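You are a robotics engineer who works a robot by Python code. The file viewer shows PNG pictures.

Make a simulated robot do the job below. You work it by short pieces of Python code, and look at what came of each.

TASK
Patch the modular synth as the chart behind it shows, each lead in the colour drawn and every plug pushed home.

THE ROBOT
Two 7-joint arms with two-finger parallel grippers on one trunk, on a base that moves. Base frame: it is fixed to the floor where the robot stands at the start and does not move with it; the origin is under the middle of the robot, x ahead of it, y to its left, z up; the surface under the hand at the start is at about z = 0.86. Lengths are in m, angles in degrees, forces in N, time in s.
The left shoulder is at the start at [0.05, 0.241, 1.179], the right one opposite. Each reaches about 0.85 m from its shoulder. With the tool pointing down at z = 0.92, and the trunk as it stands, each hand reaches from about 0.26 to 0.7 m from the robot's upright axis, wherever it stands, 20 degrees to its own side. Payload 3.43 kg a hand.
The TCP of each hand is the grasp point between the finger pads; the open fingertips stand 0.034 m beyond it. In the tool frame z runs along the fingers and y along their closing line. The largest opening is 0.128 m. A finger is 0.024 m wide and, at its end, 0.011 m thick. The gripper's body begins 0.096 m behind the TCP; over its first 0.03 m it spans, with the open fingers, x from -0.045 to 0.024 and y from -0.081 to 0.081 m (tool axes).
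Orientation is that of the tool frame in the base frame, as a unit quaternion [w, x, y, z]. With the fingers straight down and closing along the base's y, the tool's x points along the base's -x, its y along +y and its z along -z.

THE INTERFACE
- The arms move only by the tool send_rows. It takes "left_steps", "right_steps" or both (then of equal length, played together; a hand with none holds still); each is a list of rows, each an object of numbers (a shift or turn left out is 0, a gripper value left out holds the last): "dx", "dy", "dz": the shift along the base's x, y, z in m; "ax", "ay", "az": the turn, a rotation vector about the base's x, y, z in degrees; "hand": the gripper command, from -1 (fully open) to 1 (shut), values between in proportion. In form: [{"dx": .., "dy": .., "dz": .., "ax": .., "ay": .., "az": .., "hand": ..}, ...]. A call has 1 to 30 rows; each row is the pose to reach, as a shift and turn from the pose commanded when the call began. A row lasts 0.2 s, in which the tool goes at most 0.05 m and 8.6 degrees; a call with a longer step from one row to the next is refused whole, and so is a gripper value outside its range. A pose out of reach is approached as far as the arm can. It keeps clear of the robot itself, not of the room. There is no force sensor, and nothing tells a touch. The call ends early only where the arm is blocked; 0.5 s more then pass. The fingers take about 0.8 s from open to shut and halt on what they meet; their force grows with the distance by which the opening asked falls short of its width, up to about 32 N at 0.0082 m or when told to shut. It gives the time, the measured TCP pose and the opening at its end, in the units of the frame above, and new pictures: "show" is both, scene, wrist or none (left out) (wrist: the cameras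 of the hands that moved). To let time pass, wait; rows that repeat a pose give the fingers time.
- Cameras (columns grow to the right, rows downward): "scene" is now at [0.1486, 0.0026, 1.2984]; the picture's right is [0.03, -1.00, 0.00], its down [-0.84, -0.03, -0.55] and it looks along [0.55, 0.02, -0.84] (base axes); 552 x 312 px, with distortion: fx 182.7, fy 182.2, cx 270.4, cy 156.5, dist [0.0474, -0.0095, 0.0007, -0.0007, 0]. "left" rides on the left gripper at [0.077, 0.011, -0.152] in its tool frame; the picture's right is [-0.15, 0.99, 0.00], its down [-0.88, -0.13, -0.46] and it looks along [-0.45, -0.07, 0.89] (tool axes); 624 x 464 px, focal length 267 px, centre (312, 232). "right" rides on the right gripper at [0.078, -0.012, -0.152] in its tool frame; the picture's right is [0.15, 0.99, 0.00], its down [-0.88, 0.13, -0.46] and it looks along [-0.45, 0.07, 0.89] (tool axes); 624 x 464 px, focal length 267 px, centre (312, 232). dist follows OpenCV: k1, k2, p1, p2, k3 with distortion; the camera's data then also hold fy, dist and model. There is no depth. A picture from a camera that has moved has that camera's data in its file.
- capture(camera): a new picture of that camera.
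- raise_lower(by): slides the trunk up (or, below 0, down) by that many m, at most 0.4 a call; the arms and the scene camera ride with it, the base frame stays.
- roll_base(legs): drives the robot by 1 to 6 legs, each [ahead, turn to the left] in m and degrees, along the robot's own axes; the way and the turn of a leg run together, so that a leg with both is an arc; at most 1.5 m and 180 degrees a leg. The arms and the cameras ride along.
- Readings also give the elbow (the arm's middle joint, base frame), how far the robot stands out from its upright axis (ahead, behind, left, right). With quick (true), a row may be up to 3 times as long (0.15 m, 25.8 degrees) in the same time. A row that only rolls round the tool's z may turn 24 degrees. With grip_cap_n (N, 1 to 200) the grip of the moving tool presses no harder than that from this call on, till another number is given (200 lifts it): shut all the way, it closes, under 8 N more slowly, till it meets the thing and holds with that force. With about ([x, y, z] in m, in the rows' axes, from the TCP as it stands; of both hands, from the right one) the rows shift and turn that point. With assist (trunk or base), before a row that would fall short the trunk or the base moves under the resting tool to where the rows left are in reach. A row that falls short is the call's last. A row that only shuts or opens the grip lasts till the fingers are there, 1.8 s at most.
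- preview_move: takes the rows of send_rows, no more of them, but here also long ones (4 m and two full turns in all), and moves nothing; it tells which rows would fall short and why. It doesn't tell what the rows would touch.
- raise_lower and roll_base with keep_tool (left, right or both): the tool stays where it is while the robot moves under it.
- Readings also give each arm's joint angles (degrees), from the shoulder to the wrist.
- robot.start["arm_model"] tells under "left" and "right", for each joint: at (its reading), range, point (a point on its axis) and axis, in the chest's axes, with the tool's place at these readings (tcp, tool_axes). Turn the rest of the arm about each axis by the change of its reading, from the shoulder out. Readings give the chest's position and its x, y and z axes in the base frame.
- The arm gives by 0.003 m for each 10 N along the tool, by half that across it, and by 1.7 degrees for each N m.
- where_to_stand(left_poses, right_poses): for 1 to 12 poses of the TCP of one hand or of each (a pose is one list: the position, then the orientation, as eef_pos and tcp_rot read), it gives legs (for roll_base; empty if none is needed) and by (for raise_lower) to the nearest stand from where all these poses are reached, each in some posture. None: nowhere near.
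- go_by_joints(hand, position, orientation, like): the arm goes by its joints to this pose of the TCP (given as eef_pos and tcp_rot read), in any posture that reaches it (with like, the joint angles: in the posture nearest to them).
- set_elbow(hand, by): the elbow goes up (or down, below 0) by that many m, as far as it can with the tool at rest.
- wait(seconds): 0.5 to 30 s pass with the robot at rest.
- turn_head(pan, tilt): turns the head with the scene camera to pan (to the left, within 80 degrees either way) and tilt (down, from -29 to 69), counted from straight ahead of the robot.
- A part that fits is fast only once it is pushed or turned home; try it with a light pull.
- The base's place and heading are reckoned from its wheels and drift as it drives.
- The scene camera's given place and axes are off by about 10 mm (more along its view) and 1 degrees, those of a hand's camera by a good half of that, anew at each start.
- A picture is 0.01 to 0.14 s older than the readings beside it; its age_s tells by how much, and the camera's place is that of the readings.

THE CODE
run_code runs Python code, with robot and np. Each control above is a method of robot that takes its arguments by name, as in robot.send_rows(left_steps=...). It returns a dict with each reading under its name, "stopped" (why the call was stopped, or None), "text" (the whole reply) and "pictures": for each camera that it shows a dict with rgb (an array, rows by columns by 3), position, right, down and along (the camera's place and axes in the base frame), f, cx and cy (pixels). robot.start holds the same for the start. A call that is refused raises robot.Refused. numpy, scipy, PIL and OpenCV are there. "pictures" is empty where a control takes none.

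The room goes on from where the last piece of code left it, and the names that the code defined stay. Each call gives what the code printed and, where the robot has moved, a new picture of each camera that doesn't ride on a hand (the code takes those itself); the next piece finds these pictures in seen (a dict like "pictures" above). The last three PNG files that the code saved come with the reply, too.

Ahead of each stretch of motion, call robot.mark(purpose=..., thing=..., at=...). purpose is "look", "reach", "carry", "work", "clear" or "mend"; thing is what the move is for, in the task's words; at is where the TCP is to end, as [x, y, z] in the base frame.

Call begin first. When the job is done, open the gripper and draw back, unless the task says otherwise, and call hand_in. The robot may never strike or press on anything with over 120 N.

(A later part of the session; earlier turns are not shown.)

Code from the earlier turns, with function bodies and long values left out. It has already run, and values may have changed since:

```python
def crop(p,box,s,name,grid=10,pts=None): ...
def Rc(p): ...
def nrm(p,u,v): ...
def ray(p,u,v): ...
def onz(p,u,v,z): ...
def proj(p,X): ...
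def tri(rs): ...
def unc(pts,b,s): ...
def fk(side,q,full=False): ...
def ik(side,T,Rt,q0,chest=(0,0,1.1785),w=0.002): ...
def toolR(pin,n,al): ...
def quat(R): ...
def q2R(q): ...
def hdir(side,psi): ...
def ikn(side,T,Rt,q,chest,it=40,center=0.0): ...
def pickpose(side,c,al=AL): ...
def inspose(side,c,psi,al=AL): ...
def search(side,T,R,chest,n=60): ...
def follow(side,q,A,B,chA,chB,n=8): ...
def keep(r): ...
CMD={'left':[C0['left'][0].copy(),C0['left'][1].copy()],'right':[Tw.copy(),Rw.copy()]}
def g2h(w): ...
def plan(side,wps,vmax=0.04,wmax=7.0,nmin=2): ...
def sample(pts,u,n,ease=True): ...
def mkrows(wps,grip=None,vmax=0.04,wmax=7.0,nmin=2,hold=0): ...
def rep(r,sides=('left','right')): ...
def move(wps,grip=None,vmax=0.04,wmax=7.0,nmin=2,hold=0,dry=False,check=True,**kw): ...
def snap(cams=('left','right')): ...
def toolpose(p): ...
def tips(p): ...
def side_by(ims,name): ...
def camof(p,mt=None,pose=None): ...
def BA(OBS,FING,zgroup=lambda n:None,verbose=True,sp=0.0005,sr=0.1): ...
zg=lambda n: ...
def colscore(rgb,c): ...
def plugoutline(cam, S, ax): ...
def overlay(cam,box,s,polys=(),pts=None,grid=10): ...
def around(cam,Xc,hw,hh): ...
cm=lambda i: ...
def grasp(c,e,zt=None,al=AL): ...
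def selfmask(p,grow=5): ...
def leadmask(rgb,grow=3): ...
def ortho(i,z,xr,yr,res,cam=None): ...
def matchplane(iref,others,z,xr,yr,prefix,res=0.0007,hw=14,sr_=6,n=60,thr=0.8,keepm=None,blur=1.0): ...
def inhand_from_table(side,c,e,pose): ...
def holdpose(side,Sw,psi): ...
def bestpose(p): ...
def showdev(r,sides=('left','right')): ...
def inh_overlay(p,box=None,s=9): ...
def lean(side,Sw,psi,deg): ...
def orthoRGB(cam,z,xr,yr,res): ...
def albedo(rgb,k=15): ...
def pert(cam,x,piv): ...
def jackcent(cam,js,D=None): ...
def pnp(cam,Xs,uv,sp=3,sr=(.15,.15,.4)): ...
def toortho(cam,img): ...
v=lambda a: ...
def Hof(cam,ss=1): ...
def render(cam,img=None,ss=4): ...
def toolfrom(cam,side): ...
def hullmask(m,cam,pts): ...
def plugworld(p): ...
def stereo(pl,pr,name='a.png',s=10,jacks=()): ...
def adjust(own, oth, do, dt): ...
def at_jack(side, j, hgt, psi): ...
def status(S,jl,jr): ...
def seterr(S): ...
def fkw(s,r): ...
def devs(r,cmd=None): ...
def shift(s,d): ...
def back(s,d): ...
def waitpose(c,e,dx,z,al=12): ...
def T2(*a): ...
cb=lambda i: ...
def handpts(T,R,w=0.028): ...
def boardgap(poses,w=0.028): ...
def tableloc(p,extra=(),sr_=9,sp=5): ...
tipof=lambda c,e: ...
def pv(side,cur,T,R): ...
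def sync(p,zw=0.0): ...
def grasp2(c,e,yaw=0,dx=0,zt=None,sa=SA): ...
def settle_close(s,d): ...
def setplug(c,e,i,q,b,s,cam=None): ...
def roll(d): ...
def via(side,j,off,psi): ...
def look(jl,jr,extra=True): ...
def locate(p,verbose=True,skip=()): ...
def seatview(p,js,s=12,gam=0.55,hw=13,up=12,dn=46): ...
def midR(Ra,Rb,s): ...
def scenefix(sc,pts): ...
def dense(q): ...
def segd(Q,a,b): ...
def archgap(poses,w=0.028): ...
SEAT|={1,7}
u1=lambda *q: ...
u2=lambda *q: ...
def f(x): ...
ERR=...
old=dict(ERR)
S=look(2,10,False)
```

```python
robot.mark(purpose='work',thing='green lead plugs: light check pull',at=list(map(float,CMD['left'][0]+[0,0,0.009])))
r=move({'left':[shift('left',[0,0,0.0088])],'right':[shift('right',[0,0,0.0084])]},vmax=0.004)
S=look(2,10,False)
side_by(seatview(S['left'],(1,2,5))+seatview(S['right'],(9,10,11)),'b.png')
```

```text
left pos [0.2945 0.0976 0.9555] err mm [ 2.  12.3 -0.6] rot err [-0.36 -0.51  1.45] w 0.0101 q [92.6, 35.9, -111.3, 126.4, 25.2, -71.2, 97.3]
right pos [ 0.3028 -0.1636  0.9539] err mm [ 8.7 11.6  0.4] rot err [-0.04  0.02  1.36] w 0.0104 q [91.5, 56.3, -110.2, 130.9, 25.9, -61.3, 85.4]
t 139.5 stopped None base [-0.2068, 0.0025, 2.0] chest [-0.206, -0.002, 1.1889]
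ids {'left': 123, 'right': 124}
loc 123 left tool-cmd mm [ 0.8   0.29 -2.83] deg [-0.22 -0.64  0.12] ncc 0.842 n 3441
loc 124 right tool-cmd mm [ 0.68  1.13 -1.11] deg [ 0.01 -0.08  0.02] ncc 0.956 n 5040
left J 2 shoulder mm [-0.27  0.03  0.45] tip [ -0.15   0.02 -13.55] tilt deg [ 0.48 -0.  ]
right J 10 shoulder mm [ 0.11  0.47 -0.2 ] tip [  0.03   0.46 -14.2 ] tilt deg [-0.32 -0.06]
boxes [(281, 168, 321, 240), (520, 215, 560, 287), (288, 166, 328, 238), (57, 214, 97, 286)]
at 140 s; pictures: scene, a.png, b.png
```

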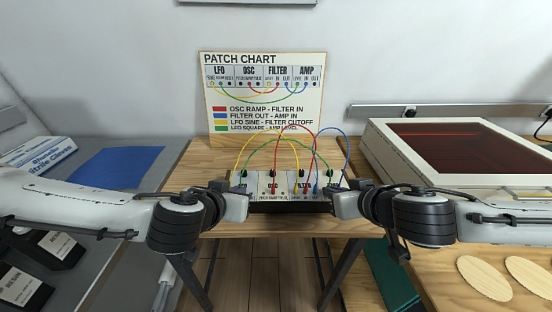

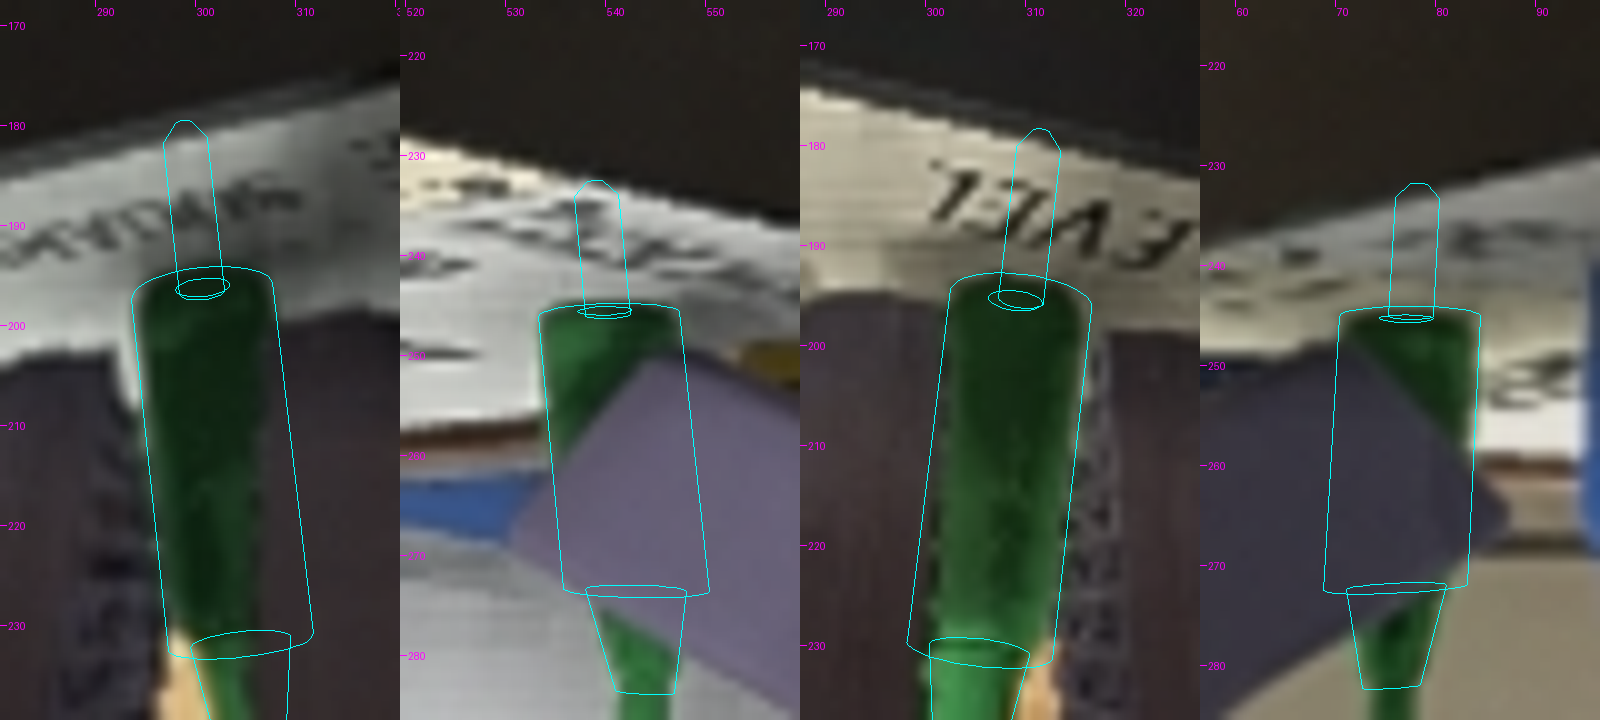

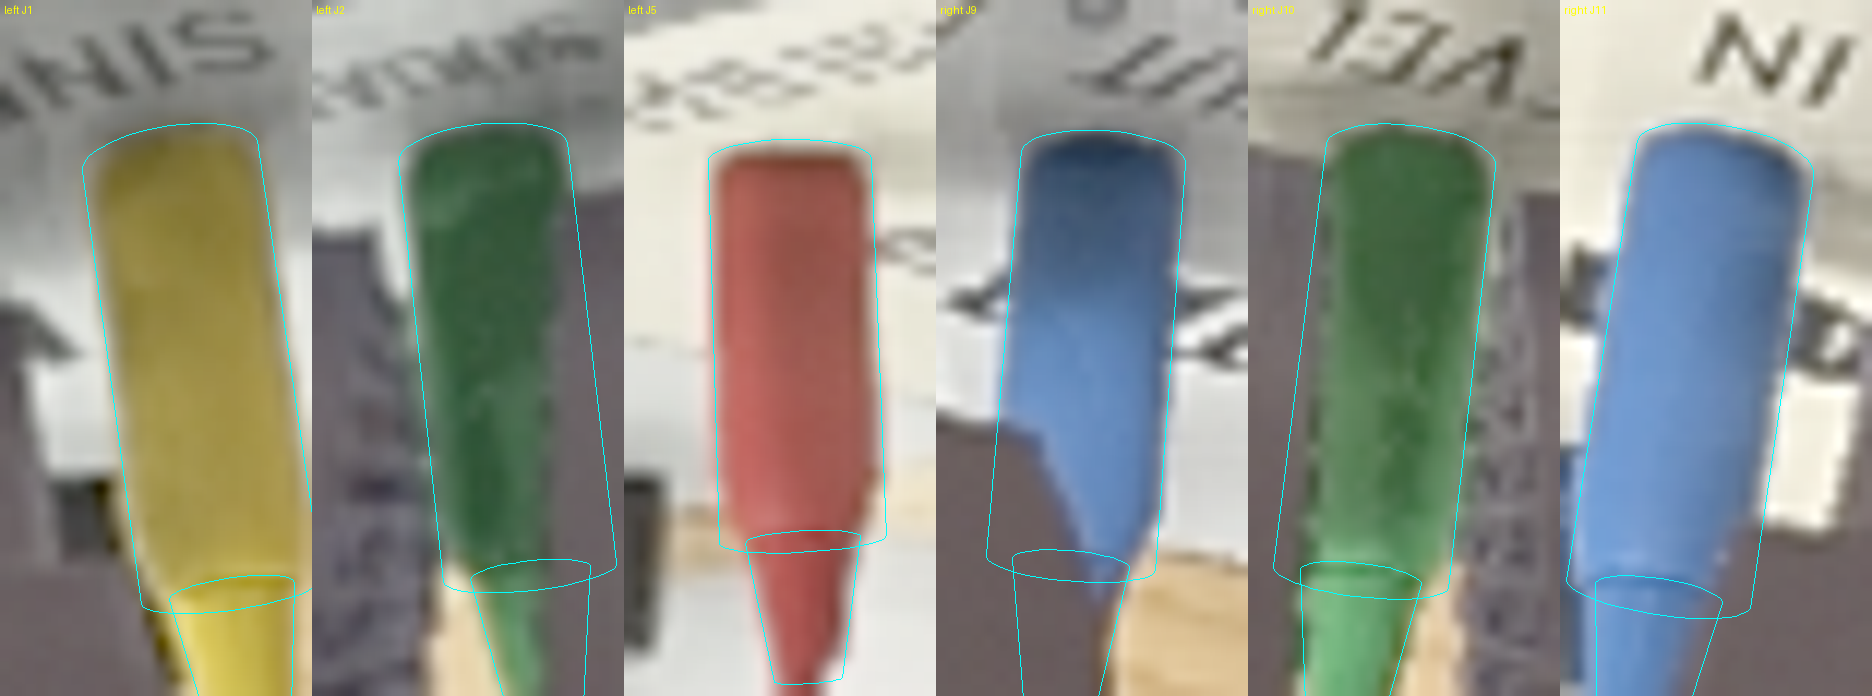

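```python
side_by(seatview(S['right'],(1,2,5,7,8),s=12,hw=13,up=14,dn=30),'a.png')
side_by(seatview(S['left'],(7,8,9,10,11),s=12,hw=13,up=14,dn=30),'b.png')
for s in ('left','right'):
    for d in (0.02,0.045,0.08,0.12): print(s,d,np.round(back(s,d)[0],4))
```

```text
left 0.02 [0.2772 0.0886 0.9687]
left 0.045 [0.2582 0.0926 0.9843]
left 0.08 [0.2315 0.0982 1.0063]
left 0.12 [0.2011 0.1047 1.0314]
right 0.02 [ 0.2792 -0.1783  0.9664]
right 0.045 [ 0.2604 -0.1822  0.9825]
right 0.08 [ 0.2342 -0.1877  1.005 ]
right 0.12 [ 0.2043 -0.1939  1.0308]
at 140 s; pictures: a.png, b.png
```

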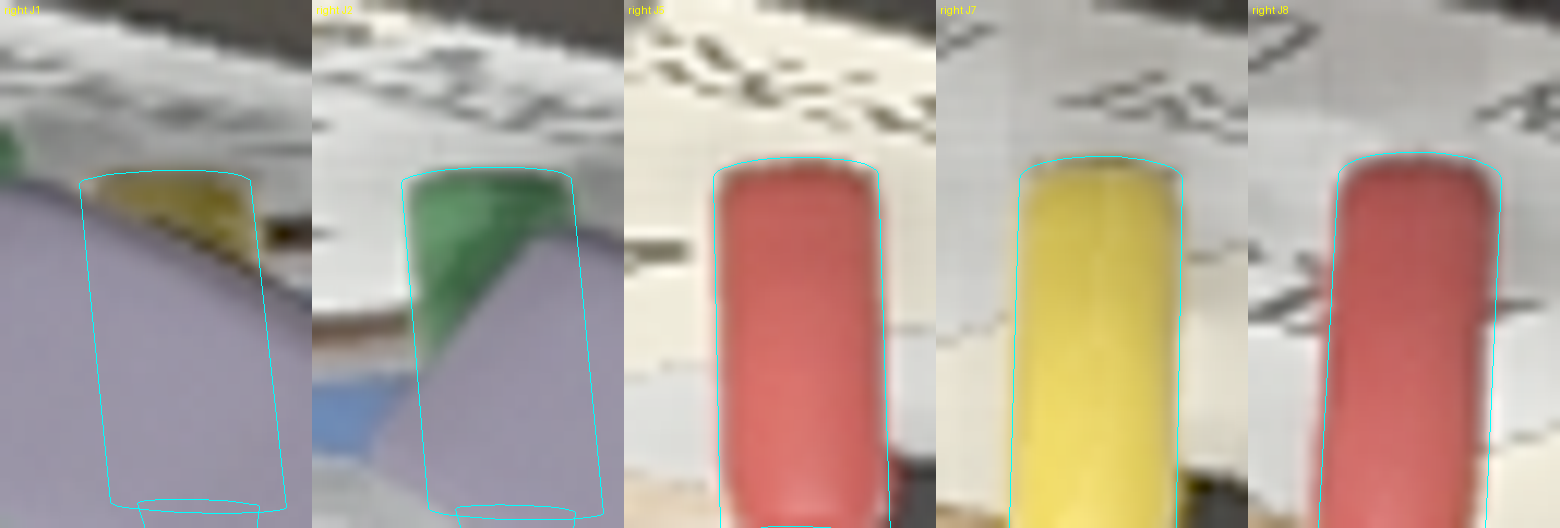

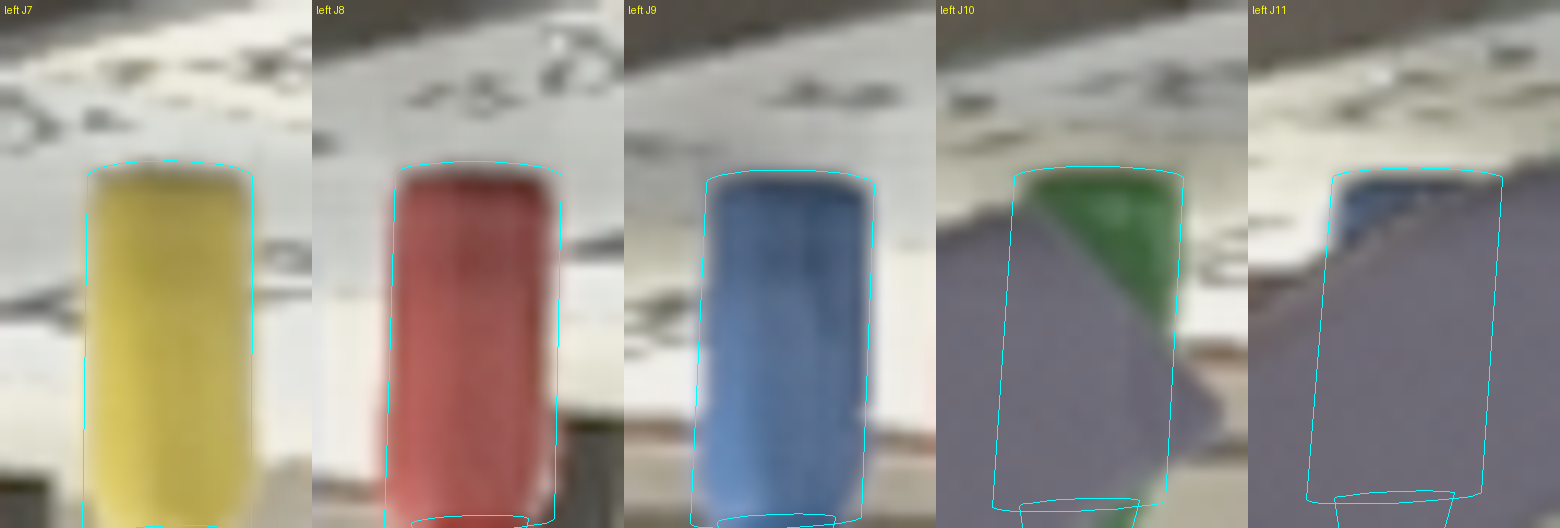

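```python
W={}
for s,sg in (('left',1),('right',-1)):
    e=back(s,0.13)
    W[s]=[back(s,0.02),back(s,0.06),(e[0]+np.array([0,sg*0.012,0.0]),e[1])]
sm=move(W,vmax=0.025,dry=True)
print({s:np.round([p[0] for p in sm[s]],4) for s in sm})
```

```text
7 rows; left hand would fall short: row 5, 6, 7 (row 5: joint 4 at its end (1 is at the shoulder); short by 0.012 m and 0.0 degrees; the last pose is in reach with the trunk moved by -0.15 m; with assist the robot looks for a place from which the rows are in reach)
right hand would fall short: row 4, 5, 6, 7 (row 4: joint 4 at its end (1 is at the shoulder); short by 0.011 m and 0.0 degrees; the last pose is in reach with the trunk moved by -0.15 m; with assist the robot looks for a place from which the rows are in reach)
{'left': array([[0.2828, 0.0874, 0.9641],
       [0.2651, 0.0909, 0.9786],
       [0.2476, 0.0948, 0.9931],
       [0.2304, 0.1004, 1.0073],
       [0.2134, 0.1076, 1.0212],
       [0.2001, 0.1145, 1.0322],
       [0.1935, 0.1183, 1.0377]]), 'right': array([[ 0.2846, -0.1772,  0.9617],
       [ 0.2673, -0.1806,  0.9766],
       [ 0.25  , -0.1843,  0.9915],
       [ 0.2331, -0.1898,  1.006 ],
       [ 0.2164, -0.1969,  1.0203],
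       [ 0.2033, -0.2037,  1.0316],
       [ 0.1968, -0.2075,  1.0372]])}
at 140 s; pictures: scene
```

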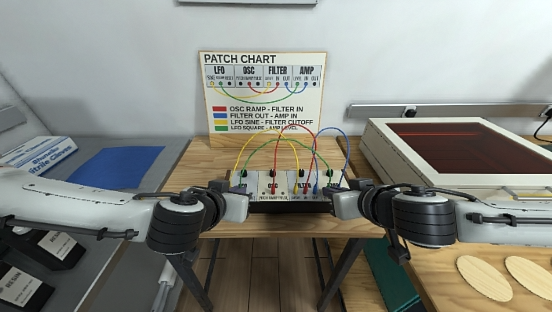

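```python
from scipy.spatial.transform import Rotation as Rot
def tryit(dx,dy,dz,yaw,pitch=0):
    W={}
    for s,sg in (('left',1),('right',-1)):
        e=back(s,0.045)
        R=Rot.from_euler('z',sg*yaw,degrees=True).as_matrix()@Rot.from_euler('y',pitch,degrees=True).as_matrix()@e[1]
        W[s]=[back(s,0.02),e,(e[0]+np.array([dx,sg*dy,dz]),R)]
    print((dx,dy,dz,yaw,pitch),end=' ')
    move(W,vmax=0.025,dry=True)
    return W
for a in [(-0.03,0.0,0,0),(-0.05,0.02,0,0,-10),(-0.06,0.02,0,-12,-10),(-0.06,0.03,0.0,-20,-15),(-0.07,0.03,0.0,-20,-20),(-0.04,0.08,0.02,-10,0),(-0.06,0.06,0.01,-20,-10)]:
    tryit(*a)
```

```text
(-0.03, 0.0, 0, 0, 0) 5 rows; right hand would fall short: row 5 (row 5: joint 4 at its end (1 is at the shoulder); short by 0.009 m and 0.0 degrees; the last pose is in reach with the trunk moved by -0.15 m; with assist the robot looks for a place from which the rows are in reach)
(-0.05, 0.02, 0, 0, -10) 6 rows; left hand would fall short: row 5, 6 (row 5: joint 4 at its end (1 is at the shoulder); short by 0.009 m and 1.0 degrees; the last pose is in reach with the trunk moved by -0.25 m; with assist the robot looks for a place from which the rows are in reach)
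right hand would fall short: row 4, 5, 6 (row 4: joint 4 at its end (1 is at the shoulder); short by 0.01 m and 2.0 degrees; the last pose is in reach with the trunk moved by -0.25 m; with assist the robot looks for a place from which the rows are in reach)
(-0.06, 0.02, 0, -12, -10) 6 rows; left hand would fall short: row 5, 6 (row 5: joint 4 at its end (1 is at the shoulder); short by 0.021 m and 4.0 degrees; the last pose is in reach with the trunk moved by -0.25 m; with assist the robot looks for a place from which the rows are in reach)
right hand would fall short: row 4, 5, 6 (row 4: joint 4 at its end (1 is at the shoulder); short by 0.014 m and 3.0 degrees; the last pose is in reach with the trunk moved by -0.25 m; with assist the robot looks for a place from which the rows are in reach)
(-0.06, 0.03, 0.0, -20, -15) 7 rows; left hand would fall short: row 5, 6, 7 (row 5: joint 4 at its end (1 is at the shoulder); short by 0.015 m and 5.0 degrees; the last pose is in reach with the trunk moved by -0.3 m; with assist the robot looks for a place from which the rows are in reach)
right hand would fall short: row 4, 5, 6, 7 (row 4: joint 4 at its end (1 is at the shoulder); short by 0.008 m and 2.0 degrees; the last pose is in reach with the trunk moved by -0.25 m; with assist the robot looks for a place from which the rows are in reach)
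(-0.07, 0.03, 0.0, -20, -20) 8 rows; left hand would fall short: row 5, 6, 7, 8 (row 5: joint 4 at its end (1 is at the shoulder); short by 0.01 m and 3.0 degrees; the last pose is in reach with the trunk moved by -0.3 m; with assist the robot looks for a place from which the rows are in reach)
right hand would fall short: row 4, 5, 6, 7, 8 (row 4: joint 4 at its end (1 is at the shoulder); short by 0.005 m and 2.0 degrees; the last pose is in reach with the trunk moved by -0.3 m; with assist the robot looks for a place from which the rows are in reach)
(-0.04, 0.08, 0.02, -10, 0) 7 rows; left hand would fall short: row 5, 6, 7 (row 5: joint 4 at its end (1 is at the shoulder); short by 0.01 m and 1.0 degrees; the last pose is in reach with the trunk moved by -0.15 m; with assist the robot looks for a place from which the rows are in reach)
right hand would fall short: row 5 (row 5: joint 4 at its end (1 is at the shoulder); short by 0.018 m and 2.0 degrees; another posture of the arm reaches the last pose; with assist the robot looks for a place from which the rows are in reach)
(-0.06, 0.06, 0.01, -20, -10) 7 rows; left hand would fall short: row 5, 6, 7 (row 5: joint 4 at its end (1 is at the shoulder); short by 0.021 m and 5.0 degrees; the last pose is in reach with the trunk moved by -0.25 m; with assist the robot looks for a place from which the rows are in reach)
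right hand would fall short: row 4, 5, 6, 7 (row 4: joint 4 at its end (1 is at the shoulder); short by 0.006 m and 1.0 degrees; the last pose is in reach with the trunk moved by -0.2 m; with assist the robot looks for a place from which the rows are in reach)
at 140 s; pictures: scene
```

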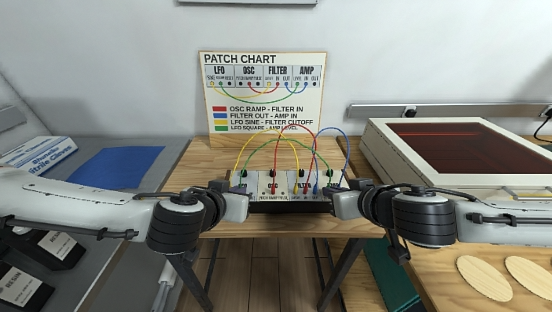

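```python
for a in [(-0.06,0.02,0.03,0,20),(-0.06,0.02,0.03,0,30),(-0.06,0.03,0.04,0,35),(-0.05,0.03,0.04,0,25),(-0.07,0.03,0.05,0,40)]:
    tryit(*a)
```

```text
(-0.06, 0.02, 0.03, 0, 20) 6 rows; every row is in reach
(-0.06, 0.02, 0.03, 0, 30) 8 rows; every row is in reach
(-0.06, 0.03, 0.04, 0, 35) 9 rows; every row is in reach
(-0.05, 0.03, 0.04, 0, 25) 7 rows; every row is in reach
(-0.07, 0.03, 0.05, 0, 40) 9 rows; every row is in reach
at 140 s; pictures: scene
```

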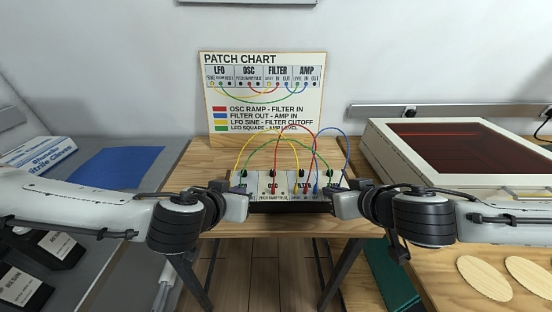

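```python
W=tryit(-0.07,0.025,0.04,0,26)
rows,sm=mkrows(W,None,0.025,7.0,2,0)
print({s:np.round([p[0] for p in sm[s]],4) for s in sm})
t=robot.preview_move(**{s+'_steps':rows[s] for s in rows})['text']
assert 'every row is in reach' in t
robot.mark(purpose='clear',thing='green lead plugs: let go and draw back',at=list(map(float,sm['left'][-1][0])))
r=keep(robot.send_rows(left_steps=[{'hand':float(g2h(0.017))}],right_steps=[{'hand':float(g2h(0.017))}]))
rep(r,['left','right'])
SEAT|={2,10}; INH={'left':None,'right':None}
for s in rows:
    for rw,p in zip(rows[s],sm[s]):
        d=np.linalg.norm(p[0]-CMD[s][0])
        rw['hand']=float(g2h(0.017)) if d<0.065 else -1.0
print([rw['hand'] for rw in rows['left']])
r=keep(robot.send_rows(**{s+'_steps':rows[s] for s in rows}))
for s in sm: CMD[s]=[np.array(sm[s][-1][0]),sm[s][-1][1]]
rep(r,['left','right']); print(r['stopped'])
S=snap(('left','right'))
from PIL import Image
side_by([Image.fromarray(S[s]['rgb']).rotate(180).resize((936,696),Image.LANCZOS) for s in ('left','right')],'a.png')
```

```text
(-0.07, 0.025, 0.04, 0, 26) 7 rows; every row is in reach
{'left': array([[0.2824, 0.0875, 0.9644],
       [0.2642, 0.0912, 0.9798],
       [0.246 , 0.0959, 0.9927],
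       [0.2278, 0.1016, 1.0044],
       [0.2098, 0.1082, 1.0147],
       [0.1954, 0.1143, 1.0215],
       [0.1882, 0.1176, 1.0243]]), 'right': array([[ 0.2843, -0.1772,  0.962 ],
       [ 0.2663, -0.1809,  0.9778],
       [ 0.2483, -0.1854,  0.991 ],
       [ 0.2303, -0.1911,  1.0028],
       [ 0.2122, -0.1977,  1.013 ],
       [ 0.1977, -0.2039,  1.0197],
       [ 0.1904, -0.2072,  1.0225]])}
left pos [0.2937 0.0958 0.9549] err mm [ 1.2 10.5 -1.2] rot err [-0.36 -0.51  1.45] w 0.0171 q [92.6, 35.8, -111.2, 126.4, 25.4, -71.3, 97.2]
right pos [ 0.303  -0.1636  0.9546] err mm [ 8.9 11.6  1.1] rot err [ 0.05 -0.38  1.27] w 0.0172 q [91.3, 56.5, -110.2, 131.0, 25.1, -61.3, 85.6]
t 141.1 stopped None base [-0.2068, 0.0025, 2.0] chest [-0.2068, -0.0014, 1.1887]
[0.734375, 0.734375, 0.734375, -1.0, -1.0, -1.0, -1.0]
left pos [0.1879 0.1265 1.0247] err mm [-0.3  8.9  0.4] rot err [-0.41 -0.42  1.37] w 0.128 q [109.3, 46.6, -99.0, 135.1, 78.0, -73.7, 81.5]
right pos [ 0.2001 -0.1987  1.0232] err mm [9.7 8.5 0.7] rot err [ 0.39 -0.14  0.9 ] w 0.1279 q [112.1, 67.0, -102.5, 136.7, 82.6, -72.6, 63.2]
t 143.3 stopped None base [-0.2068, 0.0025, 2.0] chest [-0.2077, -0.0019, 1.1879]
None
ids {'left': 125, 'right': 126}
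at 143 s; pictures: scene, a.png
```

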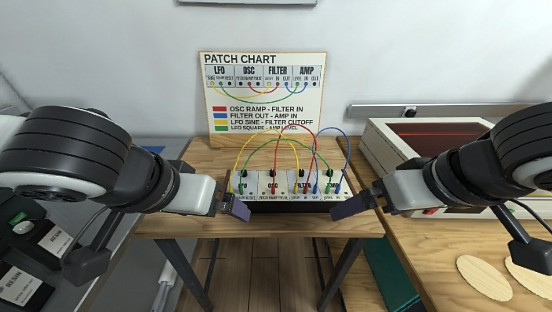

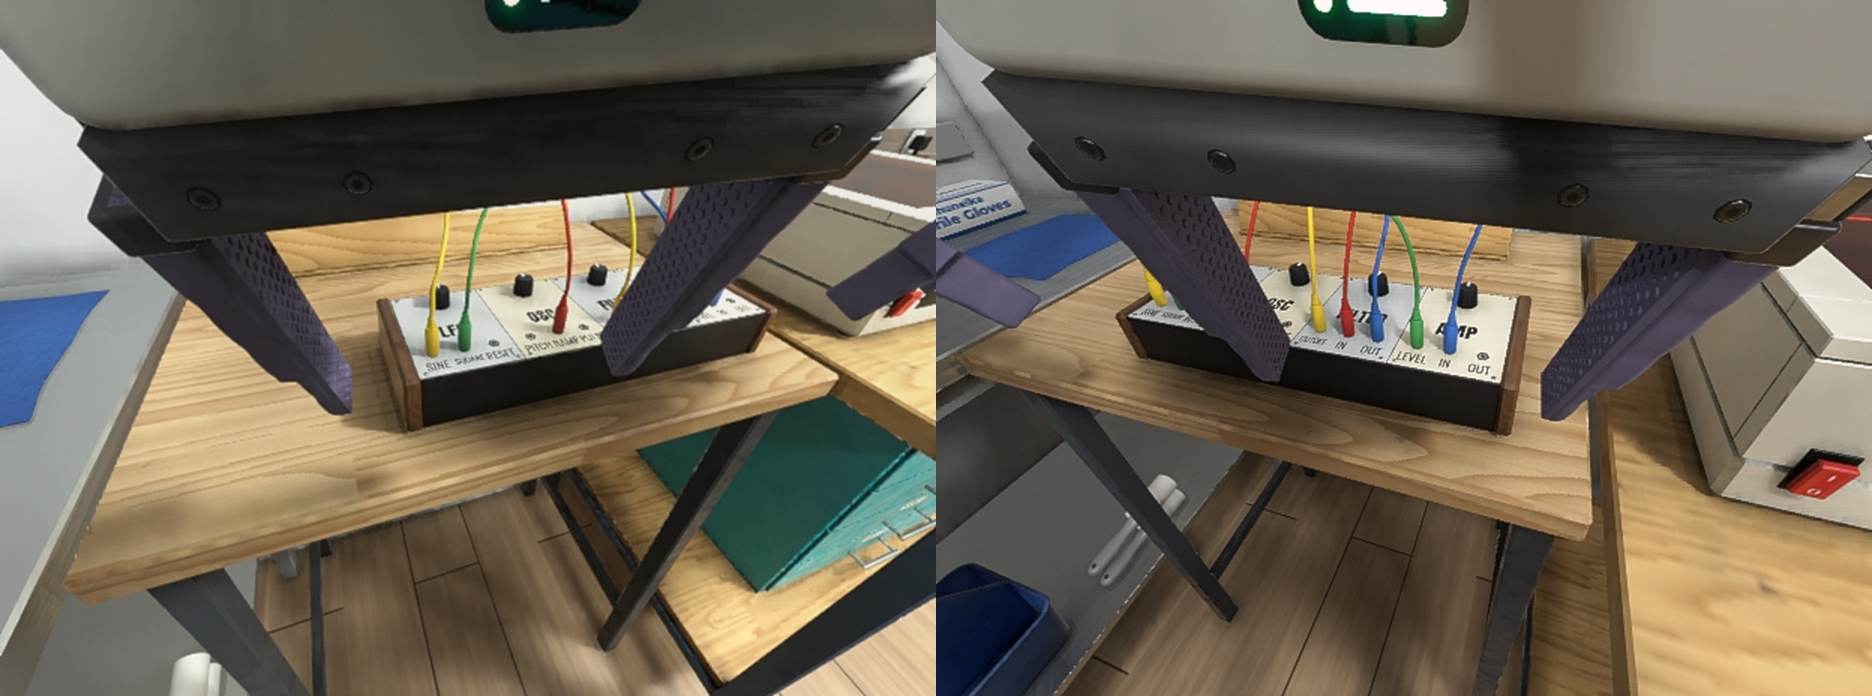

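```python
for s in ('left','right'): locate(S[s])
side_by(seatview(S['left'],(1,2,5),s=12,hw=9,up=10,dn=28)+seatview(S['right'],(7,8,9,10,11),s=12,hw=9,up=10,dn=28),'a.png')
L=Image.fromarray(S['left']['rgb']).rotate(180).crop((245,125,445,265)).resize((900,630),Image.LANCZOS)
Rr=Image.fromarray(S['right']['rgb']).rotate(180).crop((205,135,405,275)).resize((900,630),Image.LANCZOS)
side_by([L,Rr],'b.png')
Image.fromarray(seen['scene']['rgb']).crop((185,45,365,220)).resize((1080,1050),Image.LANCZOS).save('c.png')
```

```text
loc 125 left tool-cmd mm [-0.73 -0.1  -0.61] deg [-0.32 -0.52  0.18] ncc 0.912 n 2346
loc 126 right tool-cmd mm [ 0.7  -0.12 -0.27] deg [ 0.35 -0.2  -0.37] ncc 0.95 n 2211
at 143 s; pictures: a.png, b.png, c.png
```

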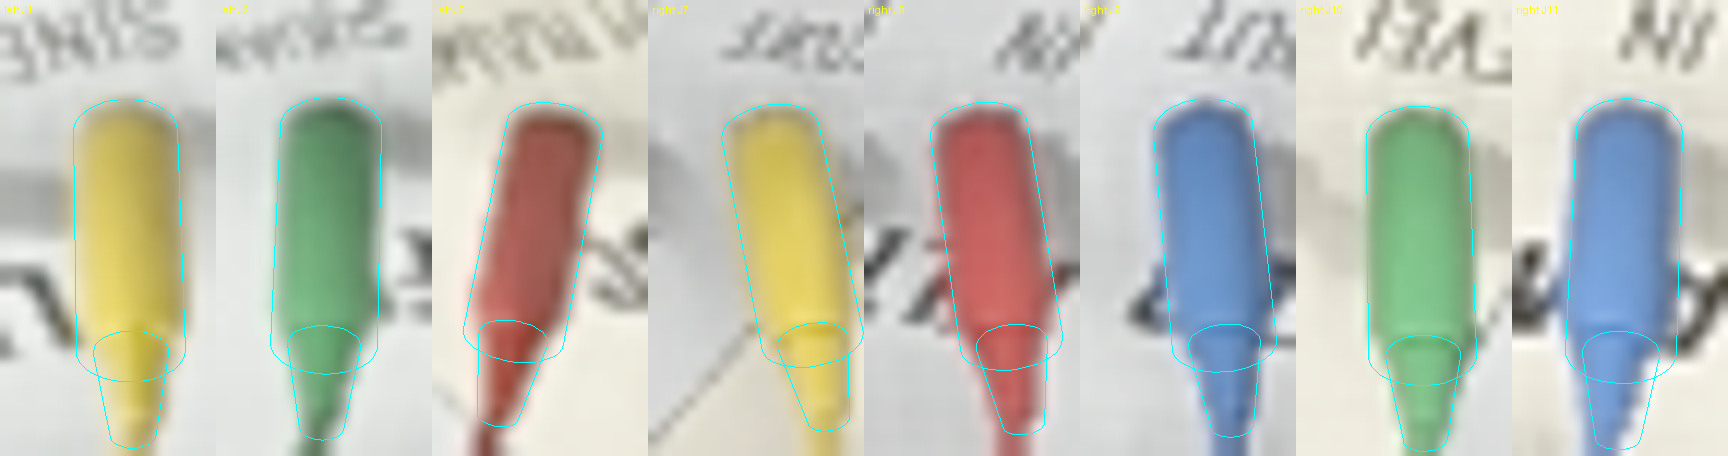

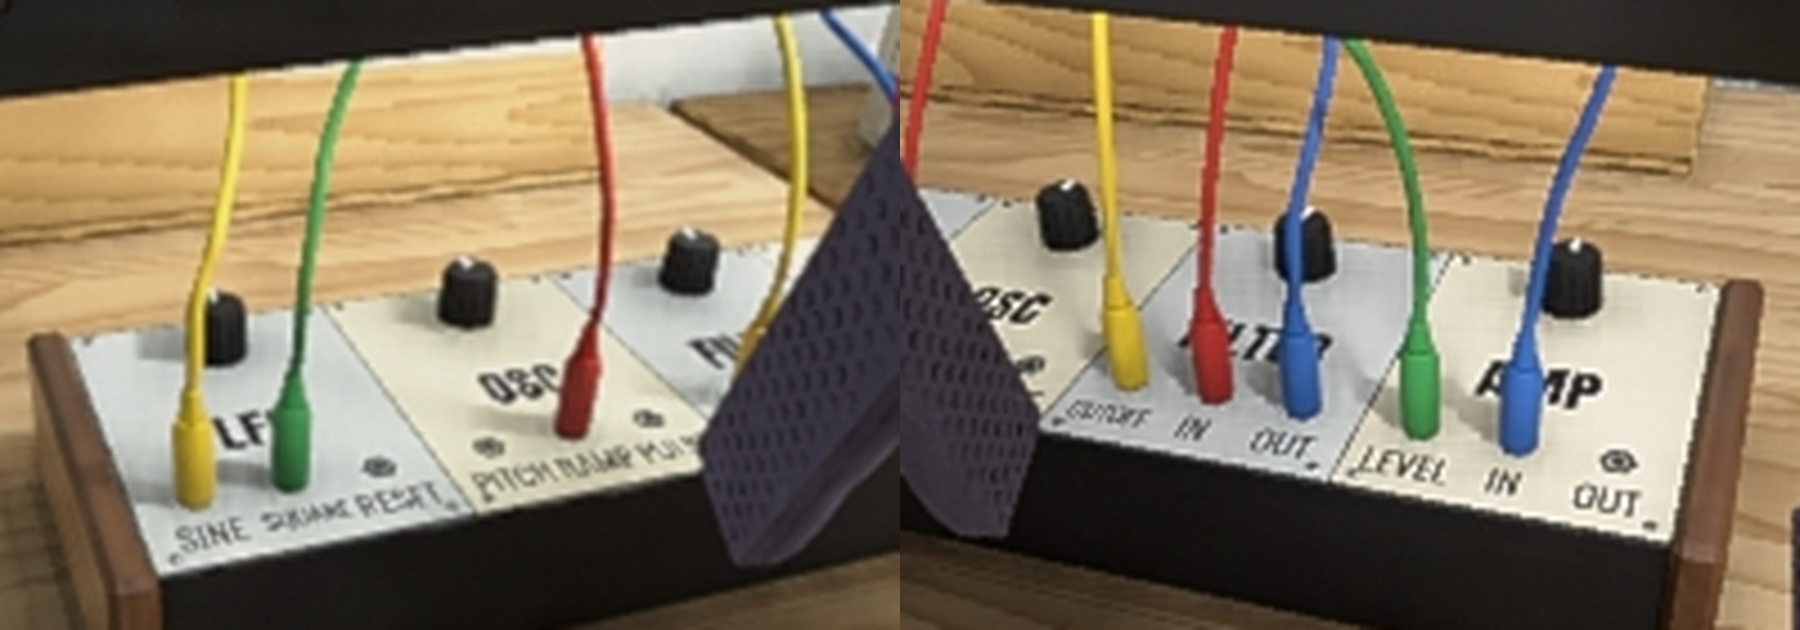

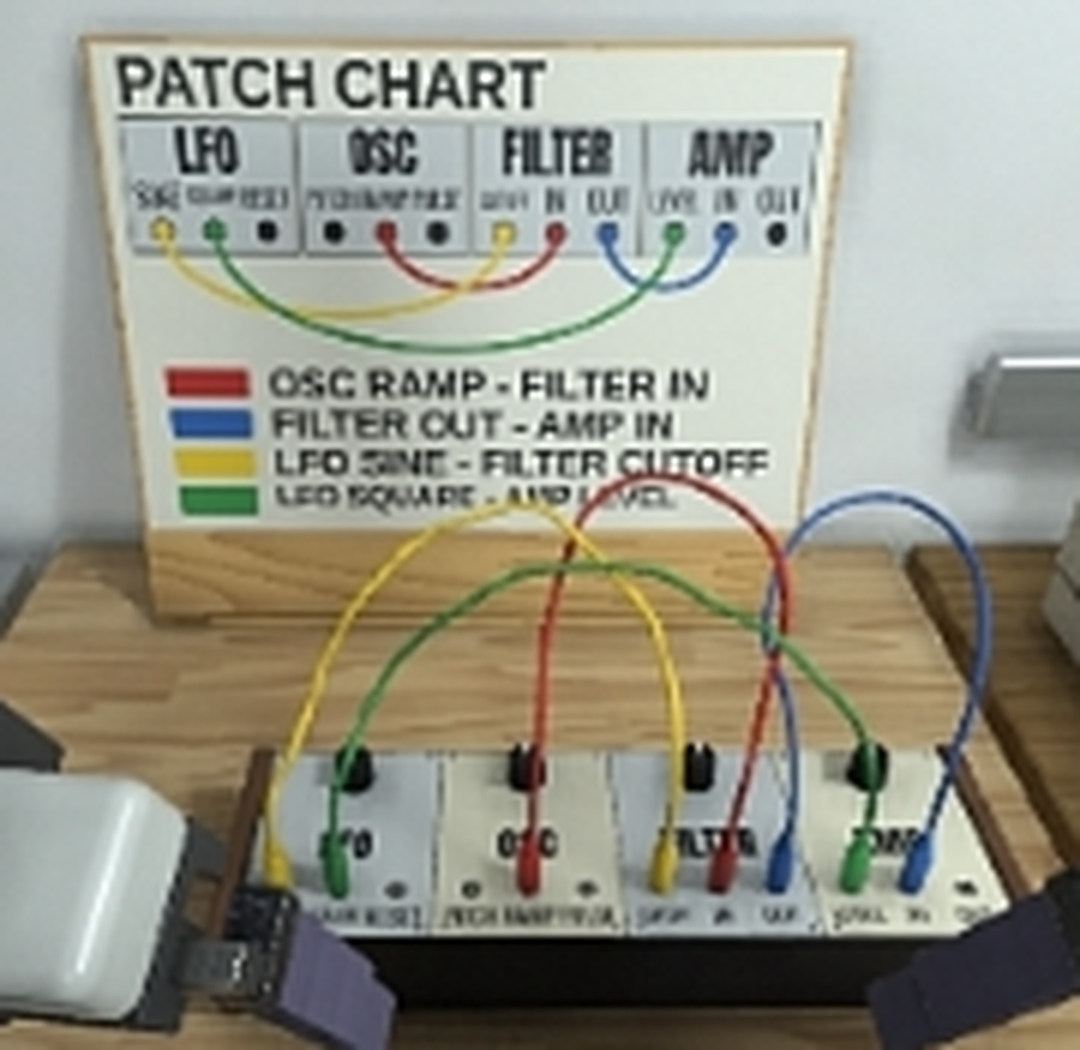

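Request:
hand_in()

```text
Handed in.
```

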